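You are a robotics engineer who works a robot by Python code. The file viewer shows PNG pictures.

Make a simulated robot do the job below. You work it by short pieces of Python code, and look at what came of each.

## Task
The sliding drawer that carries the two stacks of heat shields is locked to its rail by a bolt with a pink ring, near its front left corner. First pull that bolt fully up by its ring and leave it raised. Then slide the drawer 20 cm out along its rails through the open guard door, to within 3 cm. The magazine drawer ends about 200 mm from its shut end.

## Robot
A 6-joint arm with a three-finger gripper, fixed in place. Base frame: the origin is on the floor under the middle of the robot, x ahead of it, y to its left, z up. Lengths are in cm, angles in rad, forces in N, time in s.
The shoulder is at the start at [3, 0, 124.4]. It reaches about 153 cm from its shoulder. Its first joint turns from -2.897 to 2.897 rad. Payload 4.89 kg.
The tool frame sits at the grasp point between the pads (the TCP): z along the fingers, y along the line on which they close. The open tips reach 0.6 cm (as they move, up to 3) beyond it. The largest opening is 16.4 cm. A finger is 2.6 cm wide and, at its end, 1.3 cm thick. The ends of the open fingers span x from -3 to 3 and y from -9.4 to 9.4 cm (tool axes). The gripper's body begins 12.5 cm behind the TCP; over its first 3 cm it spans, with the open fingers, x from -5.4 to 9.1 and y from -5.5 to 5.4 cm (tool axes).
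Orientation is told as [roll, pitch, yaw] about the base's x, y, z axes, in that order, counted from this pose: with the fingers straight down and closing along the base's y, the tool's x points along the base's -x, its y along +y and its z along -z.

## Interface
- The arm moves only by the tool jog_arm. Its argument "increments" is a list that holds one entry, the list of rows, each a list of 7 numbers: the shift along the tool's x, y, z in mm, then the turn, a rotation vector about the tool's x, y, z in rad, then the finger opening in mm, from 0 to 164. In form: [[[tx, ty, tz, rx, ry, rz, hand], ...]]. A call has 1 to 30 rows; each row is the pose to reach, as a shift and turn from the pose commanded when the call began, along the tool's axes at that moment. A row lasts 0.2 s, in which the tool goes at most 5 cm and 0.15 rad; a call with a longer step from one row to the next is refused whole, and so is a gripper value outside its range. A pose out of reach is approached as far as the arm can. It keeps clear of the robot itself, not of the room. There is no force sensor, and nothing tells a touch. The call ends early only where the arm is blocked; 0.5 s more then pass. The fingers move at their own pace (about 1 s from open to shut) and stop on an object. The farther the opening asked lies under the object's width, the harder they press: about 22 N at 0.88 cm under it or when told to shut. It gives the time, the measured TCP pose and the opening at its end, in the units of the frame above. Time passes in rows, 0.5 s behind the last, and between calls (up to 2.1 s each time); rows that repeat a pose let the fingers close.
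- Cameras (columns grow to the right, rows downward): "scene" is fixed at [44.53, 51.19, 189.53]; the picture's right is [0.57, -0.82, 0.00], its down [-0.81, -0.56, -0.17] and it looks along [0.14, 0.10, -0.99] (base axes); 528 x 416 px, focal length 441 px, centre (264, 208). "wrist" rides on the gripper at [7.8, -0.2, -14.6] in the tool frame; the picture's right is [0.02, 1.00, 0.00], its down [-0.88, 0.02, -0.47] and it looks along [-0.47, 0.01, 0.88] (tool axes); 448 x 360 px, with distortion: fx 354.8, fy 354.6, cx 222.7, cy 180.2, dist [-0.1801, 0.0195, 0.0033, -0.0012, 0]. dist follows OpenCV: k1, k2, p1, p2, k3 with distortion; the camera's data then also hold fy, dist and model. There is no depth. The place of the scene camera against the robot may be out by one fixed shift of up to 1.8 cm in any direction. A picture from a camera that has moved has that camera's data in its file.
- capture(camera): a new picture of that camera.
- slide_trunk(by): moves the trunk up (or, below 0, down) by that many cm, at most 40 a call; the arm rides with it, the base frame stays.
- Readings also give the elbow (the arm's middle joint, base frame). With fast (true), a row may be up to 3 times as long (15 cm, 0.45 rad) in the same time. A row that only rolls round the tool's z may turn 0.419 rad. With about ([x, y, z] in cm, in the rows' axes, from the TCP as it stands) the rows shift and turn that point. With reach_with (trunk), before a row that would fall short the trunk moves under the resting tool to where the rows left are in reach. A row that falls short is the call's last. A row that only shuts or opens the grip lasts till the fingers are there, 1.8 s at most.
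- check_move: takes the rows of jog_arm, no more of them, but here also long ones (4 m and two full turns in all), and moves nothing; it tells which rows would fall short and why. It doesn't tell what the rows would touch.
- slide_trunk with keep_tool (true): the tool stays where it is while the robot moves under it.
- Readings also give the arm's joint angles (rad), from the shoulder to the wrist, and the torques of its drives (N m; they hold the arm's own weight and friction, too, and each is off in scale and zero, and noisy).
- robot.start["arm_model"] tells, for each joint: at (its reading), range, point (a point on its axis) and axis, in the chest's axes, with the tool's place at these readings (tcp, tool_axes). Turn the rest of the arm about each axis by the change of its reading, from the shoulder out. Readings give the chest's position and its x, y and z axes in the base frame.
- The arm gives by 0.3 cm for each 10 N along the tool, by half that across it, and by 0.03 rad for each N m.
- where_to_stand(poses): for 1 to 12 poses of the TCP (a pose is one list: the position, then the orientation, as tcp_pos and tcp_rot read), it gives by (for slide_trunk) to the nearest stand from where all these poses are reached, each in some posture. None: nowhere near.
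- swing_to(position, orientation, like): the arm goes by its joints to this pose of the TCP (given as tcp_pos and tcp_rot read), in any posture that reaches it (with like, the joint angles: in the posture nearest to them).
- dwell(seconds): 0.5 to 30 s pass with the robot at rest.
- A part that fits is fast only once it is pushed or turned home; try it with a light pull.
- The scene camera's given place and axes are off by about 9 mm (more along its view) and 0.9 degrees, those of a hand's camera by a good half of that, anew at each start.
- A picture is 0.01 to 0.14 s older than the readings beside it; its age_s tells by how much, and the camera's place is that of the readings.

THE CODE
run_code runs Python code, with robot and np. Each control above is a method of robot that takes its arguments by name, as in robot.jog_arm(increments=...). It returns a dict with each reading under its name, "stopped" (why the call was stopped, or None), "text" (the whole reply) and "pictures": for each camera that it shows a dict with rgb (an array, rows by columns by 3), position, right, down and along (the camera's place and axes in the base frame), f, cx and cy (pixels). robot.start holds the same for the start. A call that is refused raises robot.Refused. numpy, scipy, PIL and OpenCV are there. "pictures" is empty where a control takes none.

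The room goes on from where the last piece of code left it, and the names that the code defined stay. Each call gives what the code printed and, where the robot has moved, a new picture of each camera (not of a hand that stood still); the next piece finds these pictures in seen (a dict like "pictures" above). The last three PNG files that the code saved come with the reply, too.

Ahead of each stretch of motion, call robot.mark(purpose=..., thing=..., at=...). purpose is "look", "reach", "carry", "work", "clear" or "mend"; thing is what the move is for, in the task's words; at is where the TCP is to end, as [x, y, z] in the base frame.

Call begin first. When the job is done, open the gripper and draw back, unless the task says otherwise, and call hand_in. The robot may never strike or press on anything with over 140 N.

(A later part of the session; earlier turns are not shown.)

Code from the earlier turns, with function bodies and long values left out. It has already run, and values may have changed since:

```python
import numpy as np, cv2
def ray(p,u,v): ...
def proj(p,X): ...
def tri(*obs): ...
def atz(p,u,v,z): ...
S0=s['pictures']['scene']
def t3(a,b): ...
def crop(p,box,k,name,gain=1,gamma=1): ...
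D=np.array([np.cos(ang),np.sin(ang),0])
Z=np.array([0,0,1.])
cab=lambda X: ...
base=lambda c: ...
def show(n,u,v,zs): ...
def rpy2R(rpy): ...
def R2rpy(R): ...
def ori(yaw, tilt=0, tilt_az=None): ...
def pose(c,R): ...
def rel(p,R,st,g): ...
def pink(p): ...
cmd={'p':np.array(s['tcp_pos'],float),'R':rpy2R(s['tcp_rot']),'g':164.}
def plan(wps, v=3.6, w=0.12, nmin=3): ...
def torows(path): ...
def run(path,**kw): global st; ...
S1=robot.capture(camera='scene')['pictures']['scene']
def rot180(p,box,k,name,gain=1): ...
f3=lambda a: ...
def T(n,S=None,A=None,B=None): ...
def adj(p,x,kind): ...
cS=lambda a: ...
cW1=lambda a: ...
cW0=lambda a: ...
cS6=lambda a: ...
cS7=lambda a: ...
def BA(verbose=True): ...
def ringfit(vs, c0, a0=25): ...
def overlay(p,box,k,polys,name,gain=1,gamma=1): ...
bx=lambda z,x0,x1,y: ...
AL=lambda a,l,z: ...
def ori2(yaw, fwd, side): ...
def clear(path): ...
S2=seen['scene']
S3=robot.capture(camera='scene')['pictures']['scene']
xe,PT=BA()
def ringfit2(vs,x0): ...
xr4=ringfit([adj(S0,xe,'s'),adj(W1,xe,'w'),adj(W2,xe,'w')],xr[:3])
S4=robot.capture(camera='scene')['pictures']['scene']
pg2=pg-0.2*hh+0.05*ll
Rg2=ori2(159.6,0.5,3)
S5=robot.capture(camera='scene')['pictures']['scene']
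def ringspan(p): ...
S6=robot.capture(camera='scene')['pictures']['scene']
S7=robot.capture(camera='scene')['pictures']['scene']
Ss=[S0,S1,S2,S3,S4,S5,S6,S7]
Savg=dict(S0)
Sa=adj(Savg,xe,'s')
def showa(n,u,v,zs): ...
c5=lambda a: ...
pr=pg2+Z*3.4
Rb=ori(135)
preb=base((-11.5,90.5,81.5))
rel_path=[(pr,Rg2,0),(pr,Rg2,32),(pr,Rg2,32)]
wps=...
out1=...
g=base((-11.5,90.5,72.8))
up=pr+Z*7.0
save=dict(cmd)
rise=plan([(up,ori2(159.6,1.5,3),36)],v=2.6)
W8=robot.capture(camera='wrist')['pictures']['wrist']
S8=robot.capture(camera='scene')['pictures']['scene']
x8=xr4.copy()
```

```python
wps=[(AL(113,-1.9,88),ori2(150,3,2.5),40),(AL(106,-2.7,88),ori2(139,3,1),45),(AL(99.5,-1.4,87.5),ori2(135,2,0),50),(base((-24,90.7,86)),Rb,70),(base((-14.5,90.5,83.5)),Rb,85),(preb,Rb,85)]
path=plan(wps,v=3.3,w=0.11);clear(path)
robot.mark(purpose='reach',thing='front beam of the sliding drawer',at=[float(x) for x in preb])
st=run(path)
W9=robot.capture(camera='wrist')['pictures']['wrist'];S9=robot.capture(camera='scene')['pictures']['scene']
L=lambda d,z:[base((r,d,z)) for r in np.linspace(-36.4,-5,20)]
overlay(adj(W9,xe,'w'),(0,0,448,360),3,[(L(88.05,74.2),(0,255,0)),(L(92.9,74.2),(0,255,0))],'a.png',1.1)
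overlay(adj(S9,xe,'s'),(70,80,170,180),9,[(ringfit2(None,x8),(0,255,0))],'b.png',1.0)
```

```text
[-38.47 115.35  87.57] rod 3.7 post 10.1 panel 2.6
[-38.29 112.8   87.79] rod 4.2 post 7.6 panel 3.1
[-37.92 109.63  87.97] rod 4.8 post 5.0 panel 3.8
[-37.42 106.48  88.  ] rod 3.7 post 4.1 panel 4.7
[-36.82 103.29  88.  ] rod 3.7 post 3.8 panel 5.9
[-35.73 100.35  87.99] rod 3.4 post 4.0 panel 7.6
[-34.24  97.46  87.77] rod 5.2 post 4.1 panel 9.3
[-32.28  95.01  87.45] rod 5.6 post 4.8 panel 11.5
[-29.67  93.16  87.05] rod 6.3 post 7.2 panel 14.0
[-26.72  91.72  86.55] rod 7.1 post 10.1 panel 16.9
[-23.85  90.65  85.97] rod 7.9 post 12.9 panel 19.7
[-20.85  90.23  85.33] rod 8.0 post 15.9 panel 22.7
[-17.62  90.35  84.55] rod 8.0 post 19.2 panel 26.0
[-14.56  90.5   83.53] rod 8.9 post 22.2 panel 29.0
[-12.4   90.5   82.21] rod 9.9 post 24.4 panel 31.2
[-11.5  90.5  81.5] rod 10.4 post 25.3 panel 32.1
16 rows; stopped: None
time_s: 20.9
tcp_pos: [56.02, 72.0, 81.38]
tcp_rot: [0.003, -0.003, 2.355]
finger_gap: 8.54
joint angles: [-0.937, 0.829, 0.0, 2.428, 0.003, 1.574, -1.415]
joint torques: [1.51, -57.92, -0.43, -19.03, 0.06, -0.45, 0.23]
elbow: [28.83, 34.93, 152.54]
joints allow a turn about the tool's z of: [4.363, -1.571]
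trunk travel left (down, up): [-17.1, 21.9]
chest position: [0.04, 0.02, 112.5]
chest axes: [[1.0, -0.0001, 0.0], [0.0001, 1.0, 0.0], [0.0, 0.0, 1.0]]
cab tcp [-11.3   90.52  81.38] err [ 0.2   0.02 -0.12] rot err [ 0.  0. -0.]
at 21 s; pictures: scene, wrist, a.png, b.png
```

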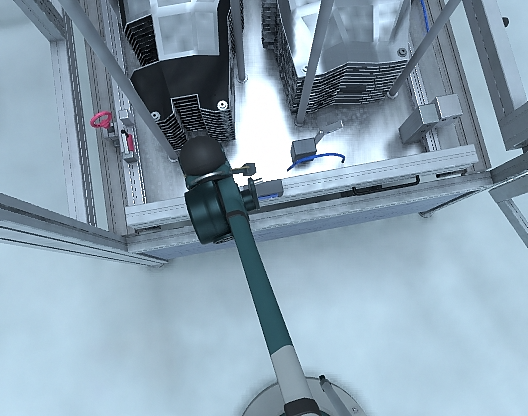

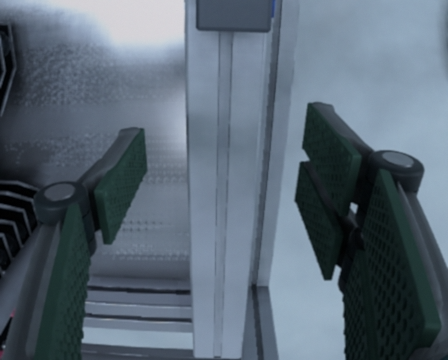

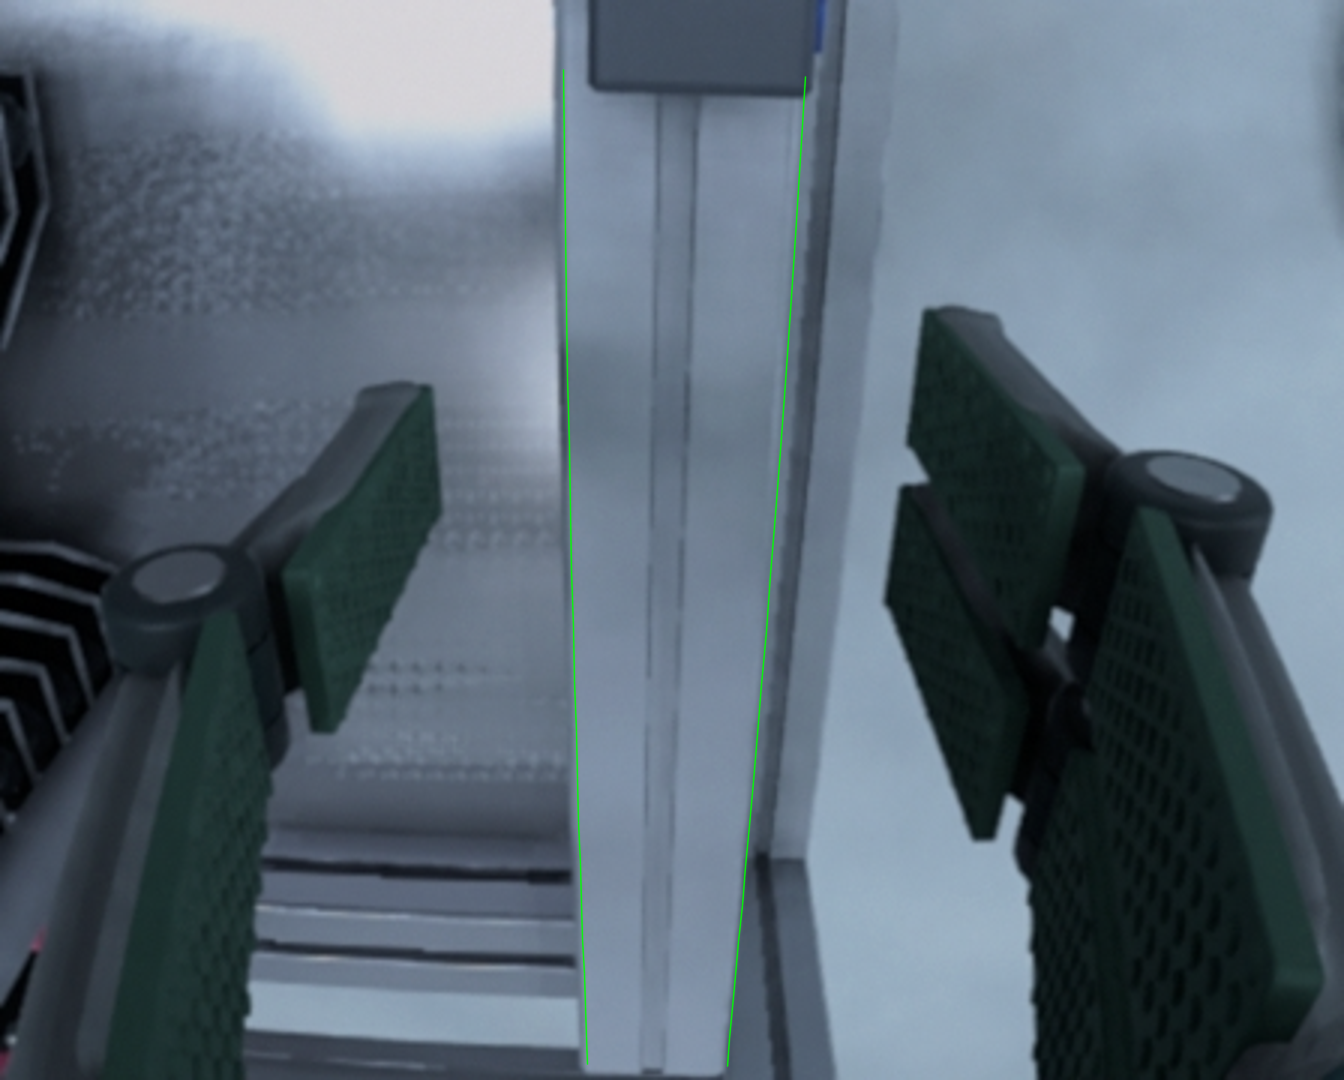

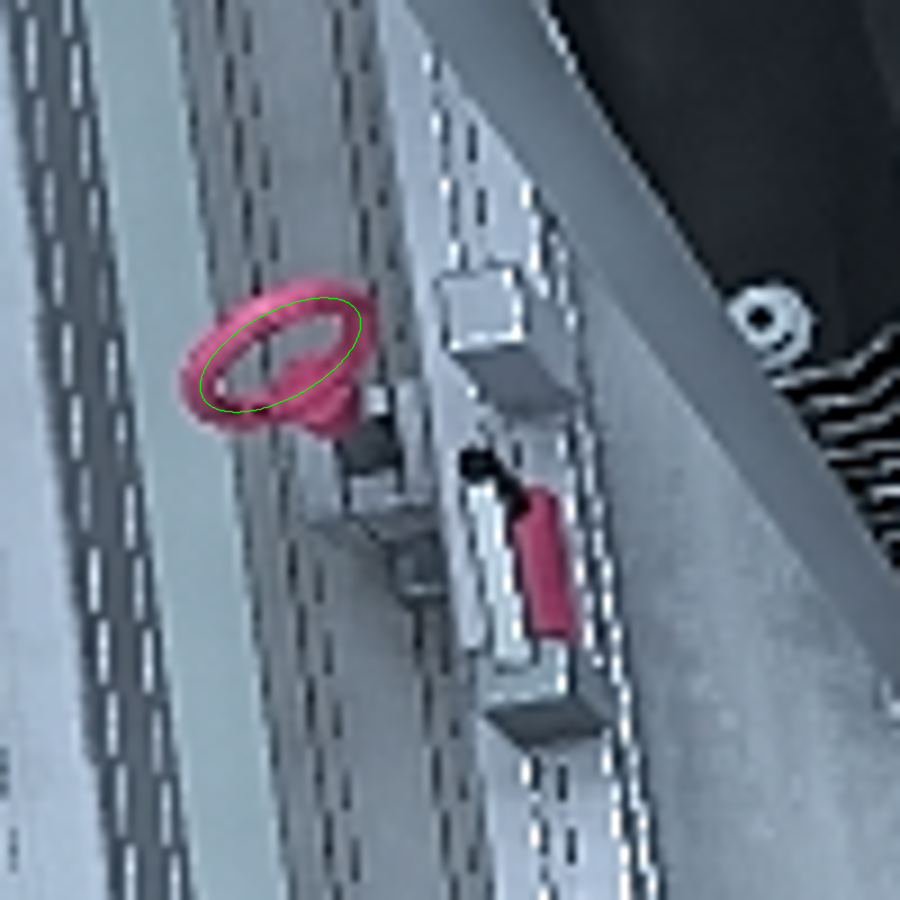

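```python
gb=base((-11.4,90.55,73.0))
path=plan([(gb,Rb,78)],v=2.6)+[(gb,Rb,78),(gb,Rb,30)]
robot.mark(purpose='reach',thing='front beam of the sliding drawer',at=[float(x) for x in gb])
st=run(path);st_b=st
W10=robot.capture(camera='wrist')['pictures']['wrist']
crop(W10,(0,0,448,360),2,'a.png',1.1)
assert 4.3<st['finger_gap']<5.4 and not st['stopped']
robot.mark(purpose='work',thing='sliding drawer',at=[float(x) for x in gb-20*D])
st=run([(gb-k*D,Rb,30) for k in (0.3,0.9,1.7,2.5)])
```

```text
7 rows; stopped: None
time_s: 23.2
tcp_pos: [55.92, 72.24, 73.0]
tcp_rot: [0.001, -0.003, 2.356]
finger_gap: 5.0
joint angles: [-0.937, 0.941, 0.0, 2.527, 0.003, 1.573, -1.417]
joint torques: [2.25, -58.61, -0.69, -18.75, -0.41, -1.38, -0.04]
elbow: [31.43, 38.69, 147.32]
joints allow a turn about the tool's z of: [4.363, -1.571]
trunk travel left (down, up): [-17.1, 21.9]
chest position: [0.03, 0.02, 112.5]
chest axes: [[1.0, 0.0, 0.0001], [0.0, 1.0, 0.0], [-0.0001, 0.0, 1.0]]
cab tcp [-11.54  90.62  73.  ] err [-0.14  0.07  0.  ] rot err [ 0.  0. -0.]
4 rows; stopped: None
time_s: 24.5
tcp_pos: [54.27, 70.5, 72.86]
tcp_rot: [-0.017, -0.006, 2.356]
finger_gap: 5.0
joint angles: [-0.941, 0.915, 0.0, 2.569, 0.0, 1.553, -1.415]
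joint torques: [2.69, -60.84, -0.21, -14.1, -0.2, 1.31, 0.46]
elbow: [30.65, 38.12, 148.49]
joints allow a turn about the tool's z of: [4.363, -1.571]
trunk travel left (down, up): [-17.1, 21.9]
chest position: [0.05, 0.04, 112.49]
chest axes: [[1.0, 0.0, -0.0001], [0.0, 1.0, -0.0002], [0.0001, 0.0002, 1.0]]
cab tcp [-11.48  88.23  72.86] err [-0.08  0.18 -0.14] rot err [ 0.02 -0.01 -0.  ]
at 24 s; pictures: scene, wrist, a.png
```

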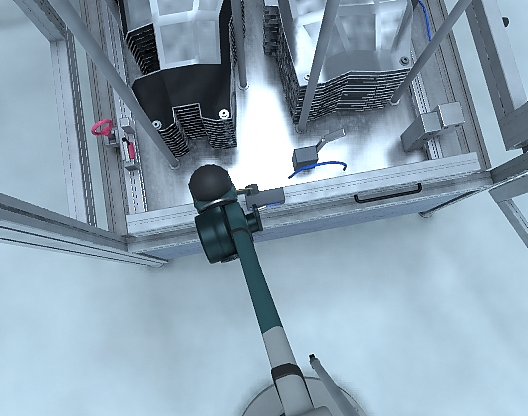

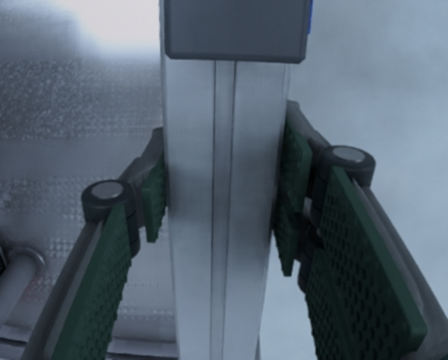

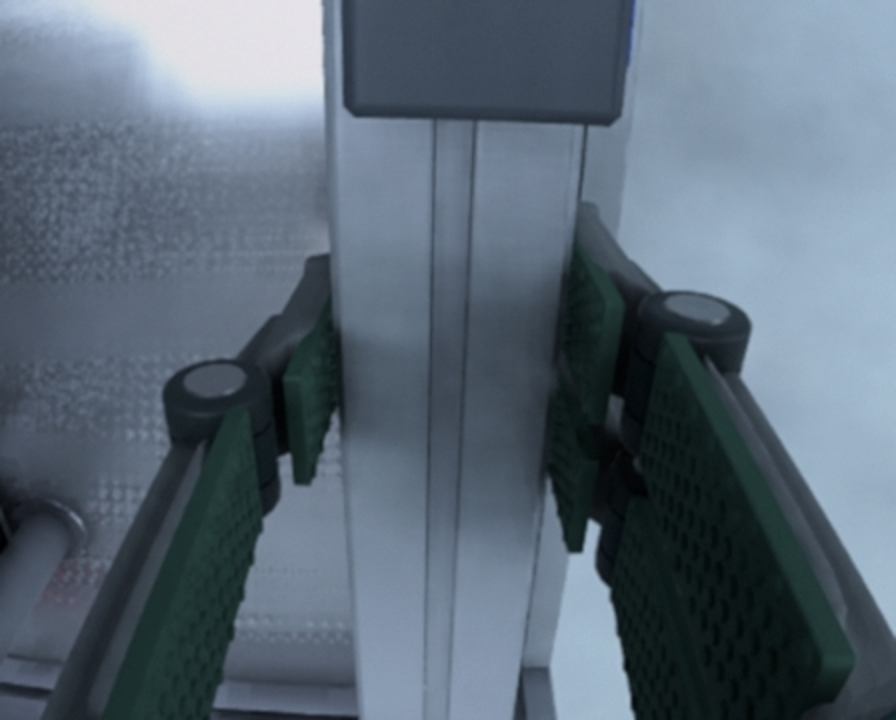

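```python
n=15
t=np.arange(1,n+1)/n
ss=2.5+(20.2-2.5)*(0.5-0.5*np.cos(np.pi*t))
path=[(gb-k*D,Rb,30) for k in ss]
print(robot.check_move(increments=[torows(path)])['text'])
robot.mark(purpose='work',thing='sliding drawer',at=[float(x) for x in gb-20*D])
st=run(path)
print('travel',cab(np.array(st['tcp_pos'])-np.array(st_b['tcp_pos'])))
S11=robot.capture(camera='scene')['pictures']['scene']
x11=x8.copy();x11[:3]-=20*D
beam=[base(v) for v in ((-36.4,68.05,74.2),(59.1,68.05,74.2),(59.1,73.05,74.2),(-36.4,73.05,74.2),(-36.4,68.05,74.2))]
overlay(adj(S11,xe,'s'),(0,0,528,416),3,[(ringfit2(None,x11),(0,255,0)),(beam,(255,255,0))],'a.png',1.0)
```

```text
every row is in reach
15 rows; stopped: None
time_s: 27.8
tcp_pos: [41.9, 58.22, 73.02]
tcp_rot: [-0.021, -0.001, 2.357]
finger_gap: 5.0
joint angles: [-0.981, 0.784, 0.0, 2.815, -0.002, 1.55, -1.374]
joint torques: [-2.3, -56.93, 0.17, -1.51, 2.42, 5.45, 0.28]
elbow: [26.3, 34.81, 154.4]
joints allow a turn about the tool's z of: [4.363, -1.571]
trunk travel left (down, up): [-17.1, 21.9]
chest position: [0.08, 0.05, 112.49]
chest axes: [[1.0, 0.0, -0.0003], [0.0, 1.0, -0.0003], [0.0003, 0.0003, 1.0]]
cab tcp [-11.54  70.8   73.02] err [-0.14  0.45  0.02] rot err [ 0.02 -0.01  0.  ]
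travel [ -0.   -19.83   0.02]
at 28 s; pictures: scene, wrist, a.png
```

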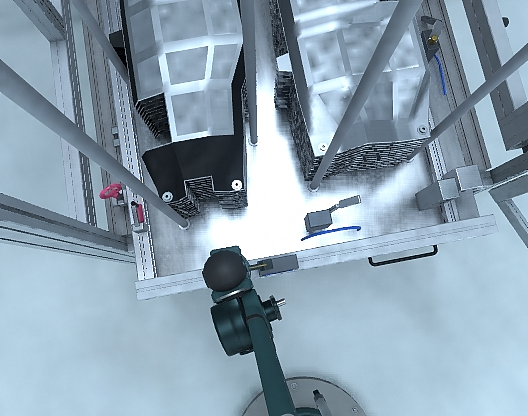

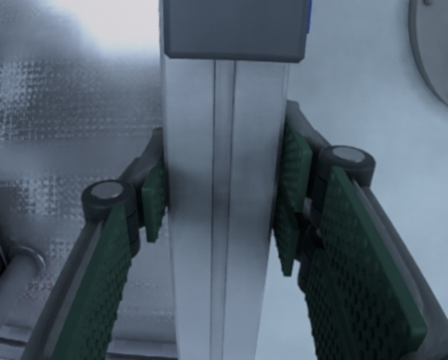

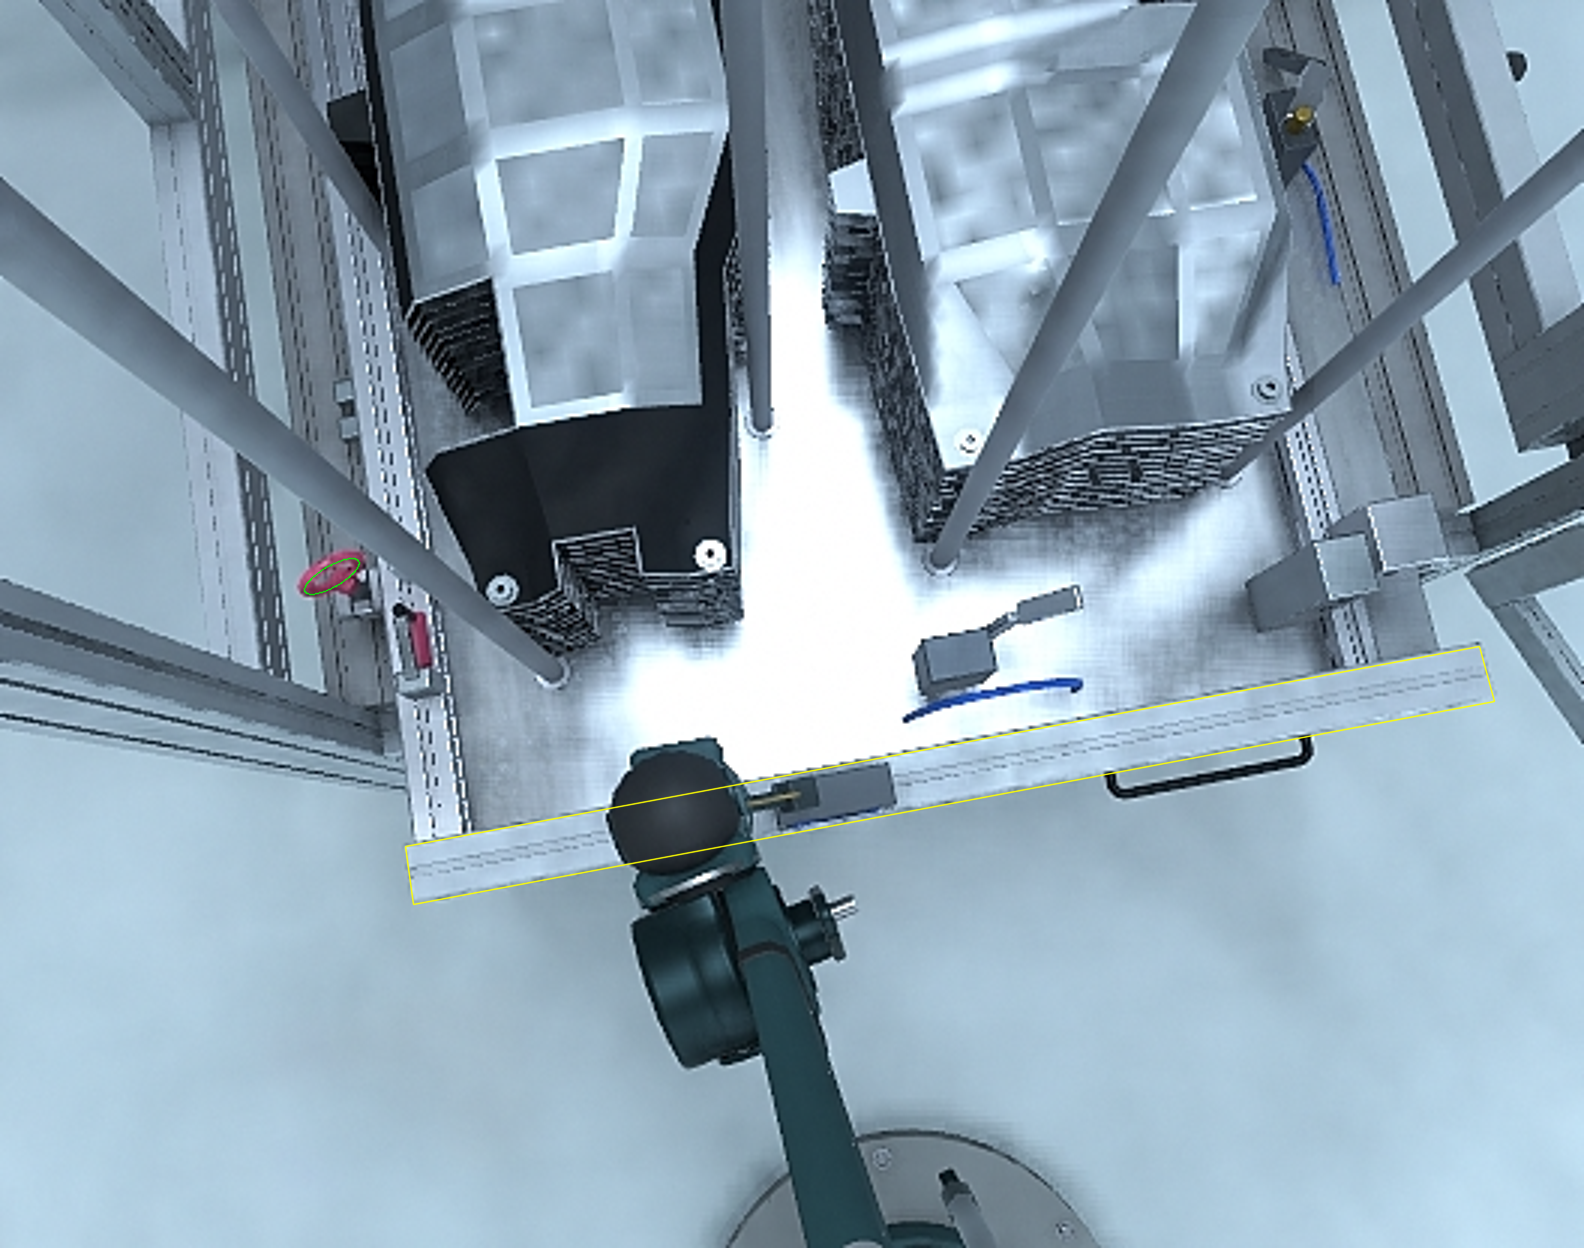

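```python
pe=gb-19.85*D
top=pe+Z*19-3*D
save=dict(cmd);cmd.update(p=pe,g=85.)
rise=plan([(pe+Z*7,Rb,100),(top,Rb,140)],v=3.5)
cmd.update(save)
path=[(pe,Rb,30),(pe,Rb,85)]+rise
print(robot.check_move(increments=[torows(path)])['text'])
robot.mark(purpose='clear',thing='sliding drawer',at=[float(x) for x in top])
st=run(path)
S12=robot.capture(camera='scene')['pictures']['scene']
overlay(adj(S12,xe,'s'),(0,0,528,416),3,[(beam,(255,255,0))],'a.png',1.0)
overlay(adj(S12,xe,'s'),(85,165,165,245),11,[(ringfit2(None,x11),(0,255,0))],'b.png',1.0)
# ring height now, with the place along the rail taken from the drawer
Sx=adj(S12,xe,'s');m=np.clip(pink(S12)[175:210,92:126]-15,0,None);yy,xx=np.mgrid[175:210,92:126]
Sy=adj(S11,xe,'s');m1=np.clip(pink(S11)[175:210,92:126]-15,0,None)
print('ring centroid now/before release',(m*xx).sum()/m.sum(),(m*yy).sum()/m.sum(),(m1*xx).sum()/m1.sum(),(m1*yy).sum()/m1.sum())
```

```text
every row is in reach
10 rows; stopped: None
time_s: 30.8
tcp_pos: [39.8, 55.99, 91.88]
tcp_rot: [0.002, 0.002, 2.359]
finger_gap: 14.02
joint angles: [-0.991, 0.438, 0.0, 2.52, -0.002, 1.573, -1.367]
joint torques: [1.54, -42.23, 0.52, -17.25, 0.14, -0.55, 0.14]
elbow: [16.95, 21.07, 165.77]
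joints allow a turn about the tool's z of: [4.363, -1.571]
trunk travel left (down, up): [-17.1, 21.9]
chest position: [0.05, 0.03, 112.49]
chest axes: [[1.0, 0.0, -0.0001], [0.0, 1.0, -0.0001], [0.0001, 0.0001, 1.0]]
cab tcp [-11.45  67.73  91.88] err [-0.05  0.03 -0.12] rot err [-0. -0.  0.]
ring centroid now/before release 110.49553841500303 190.7827434966727 110.29593908629441 190.7698815566836
at 31 s; pictures: scene, wrist, a.png, b.png
```

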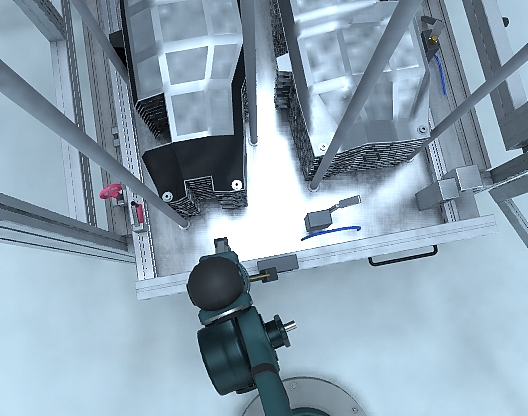

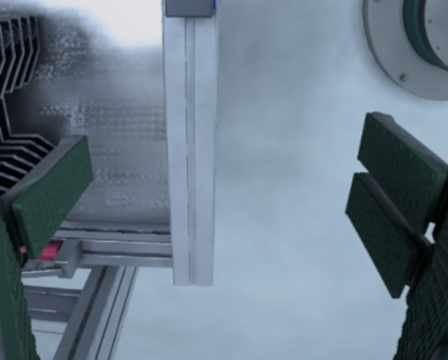

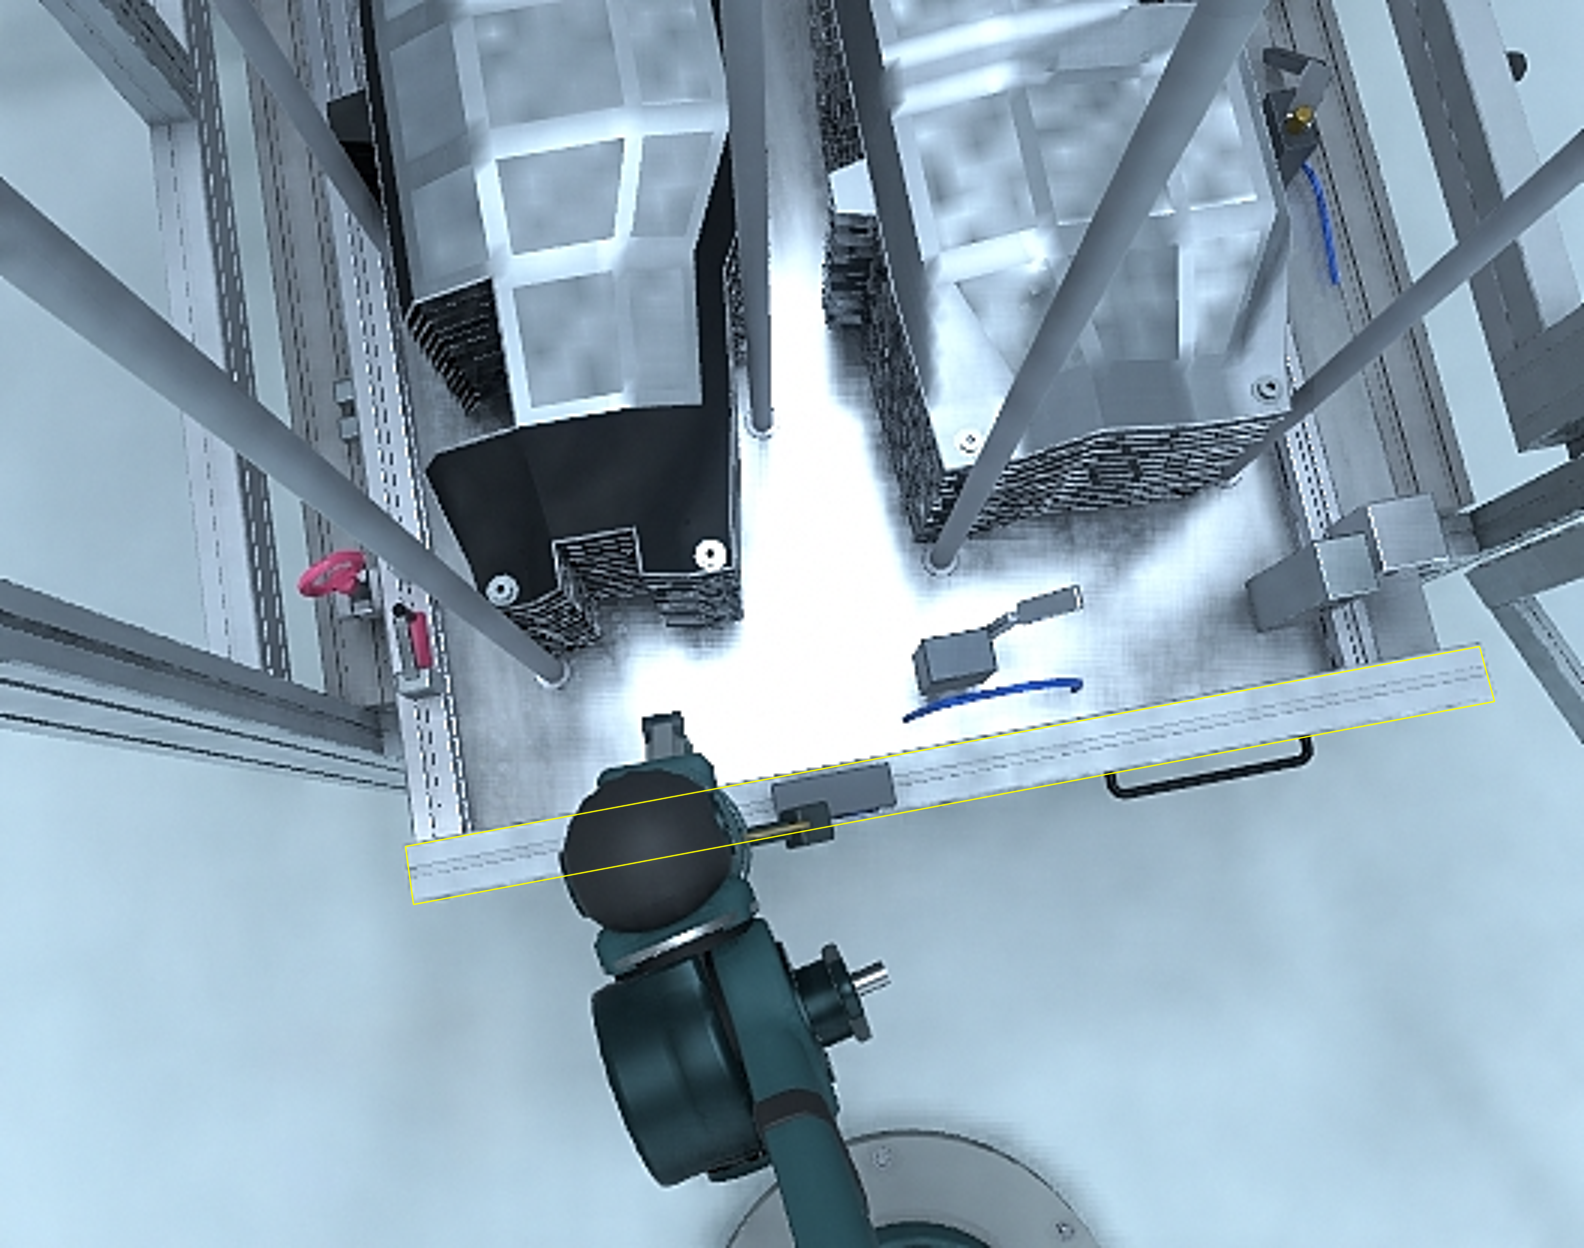

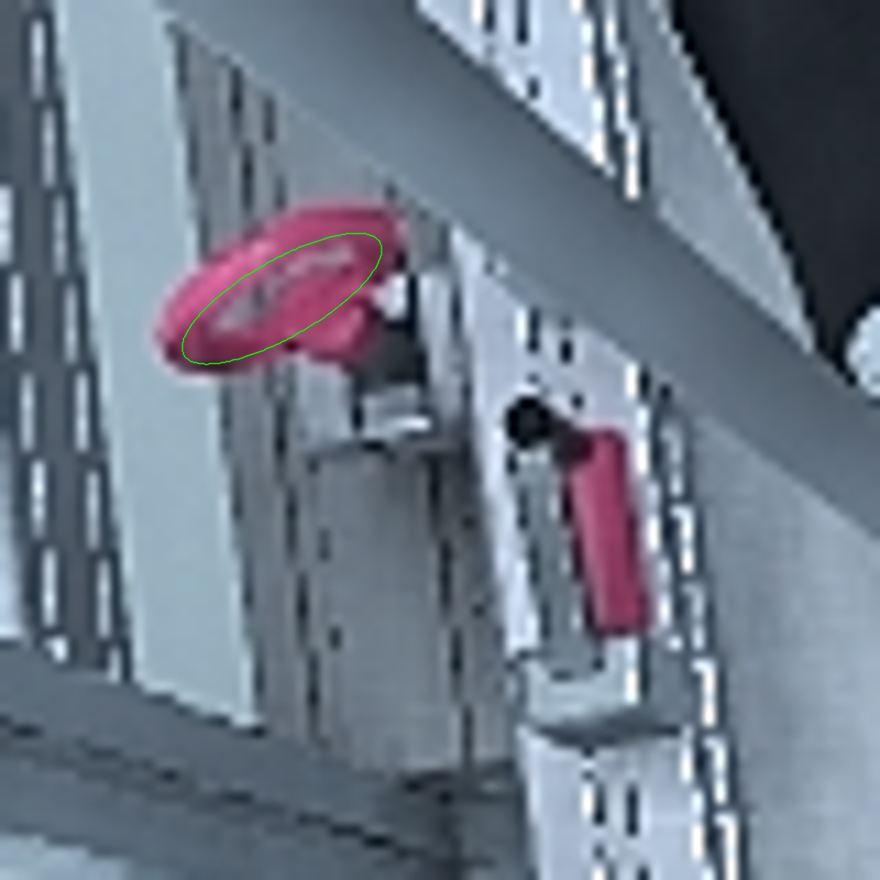

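Request:
hand_in()

```text
Handed in.
```

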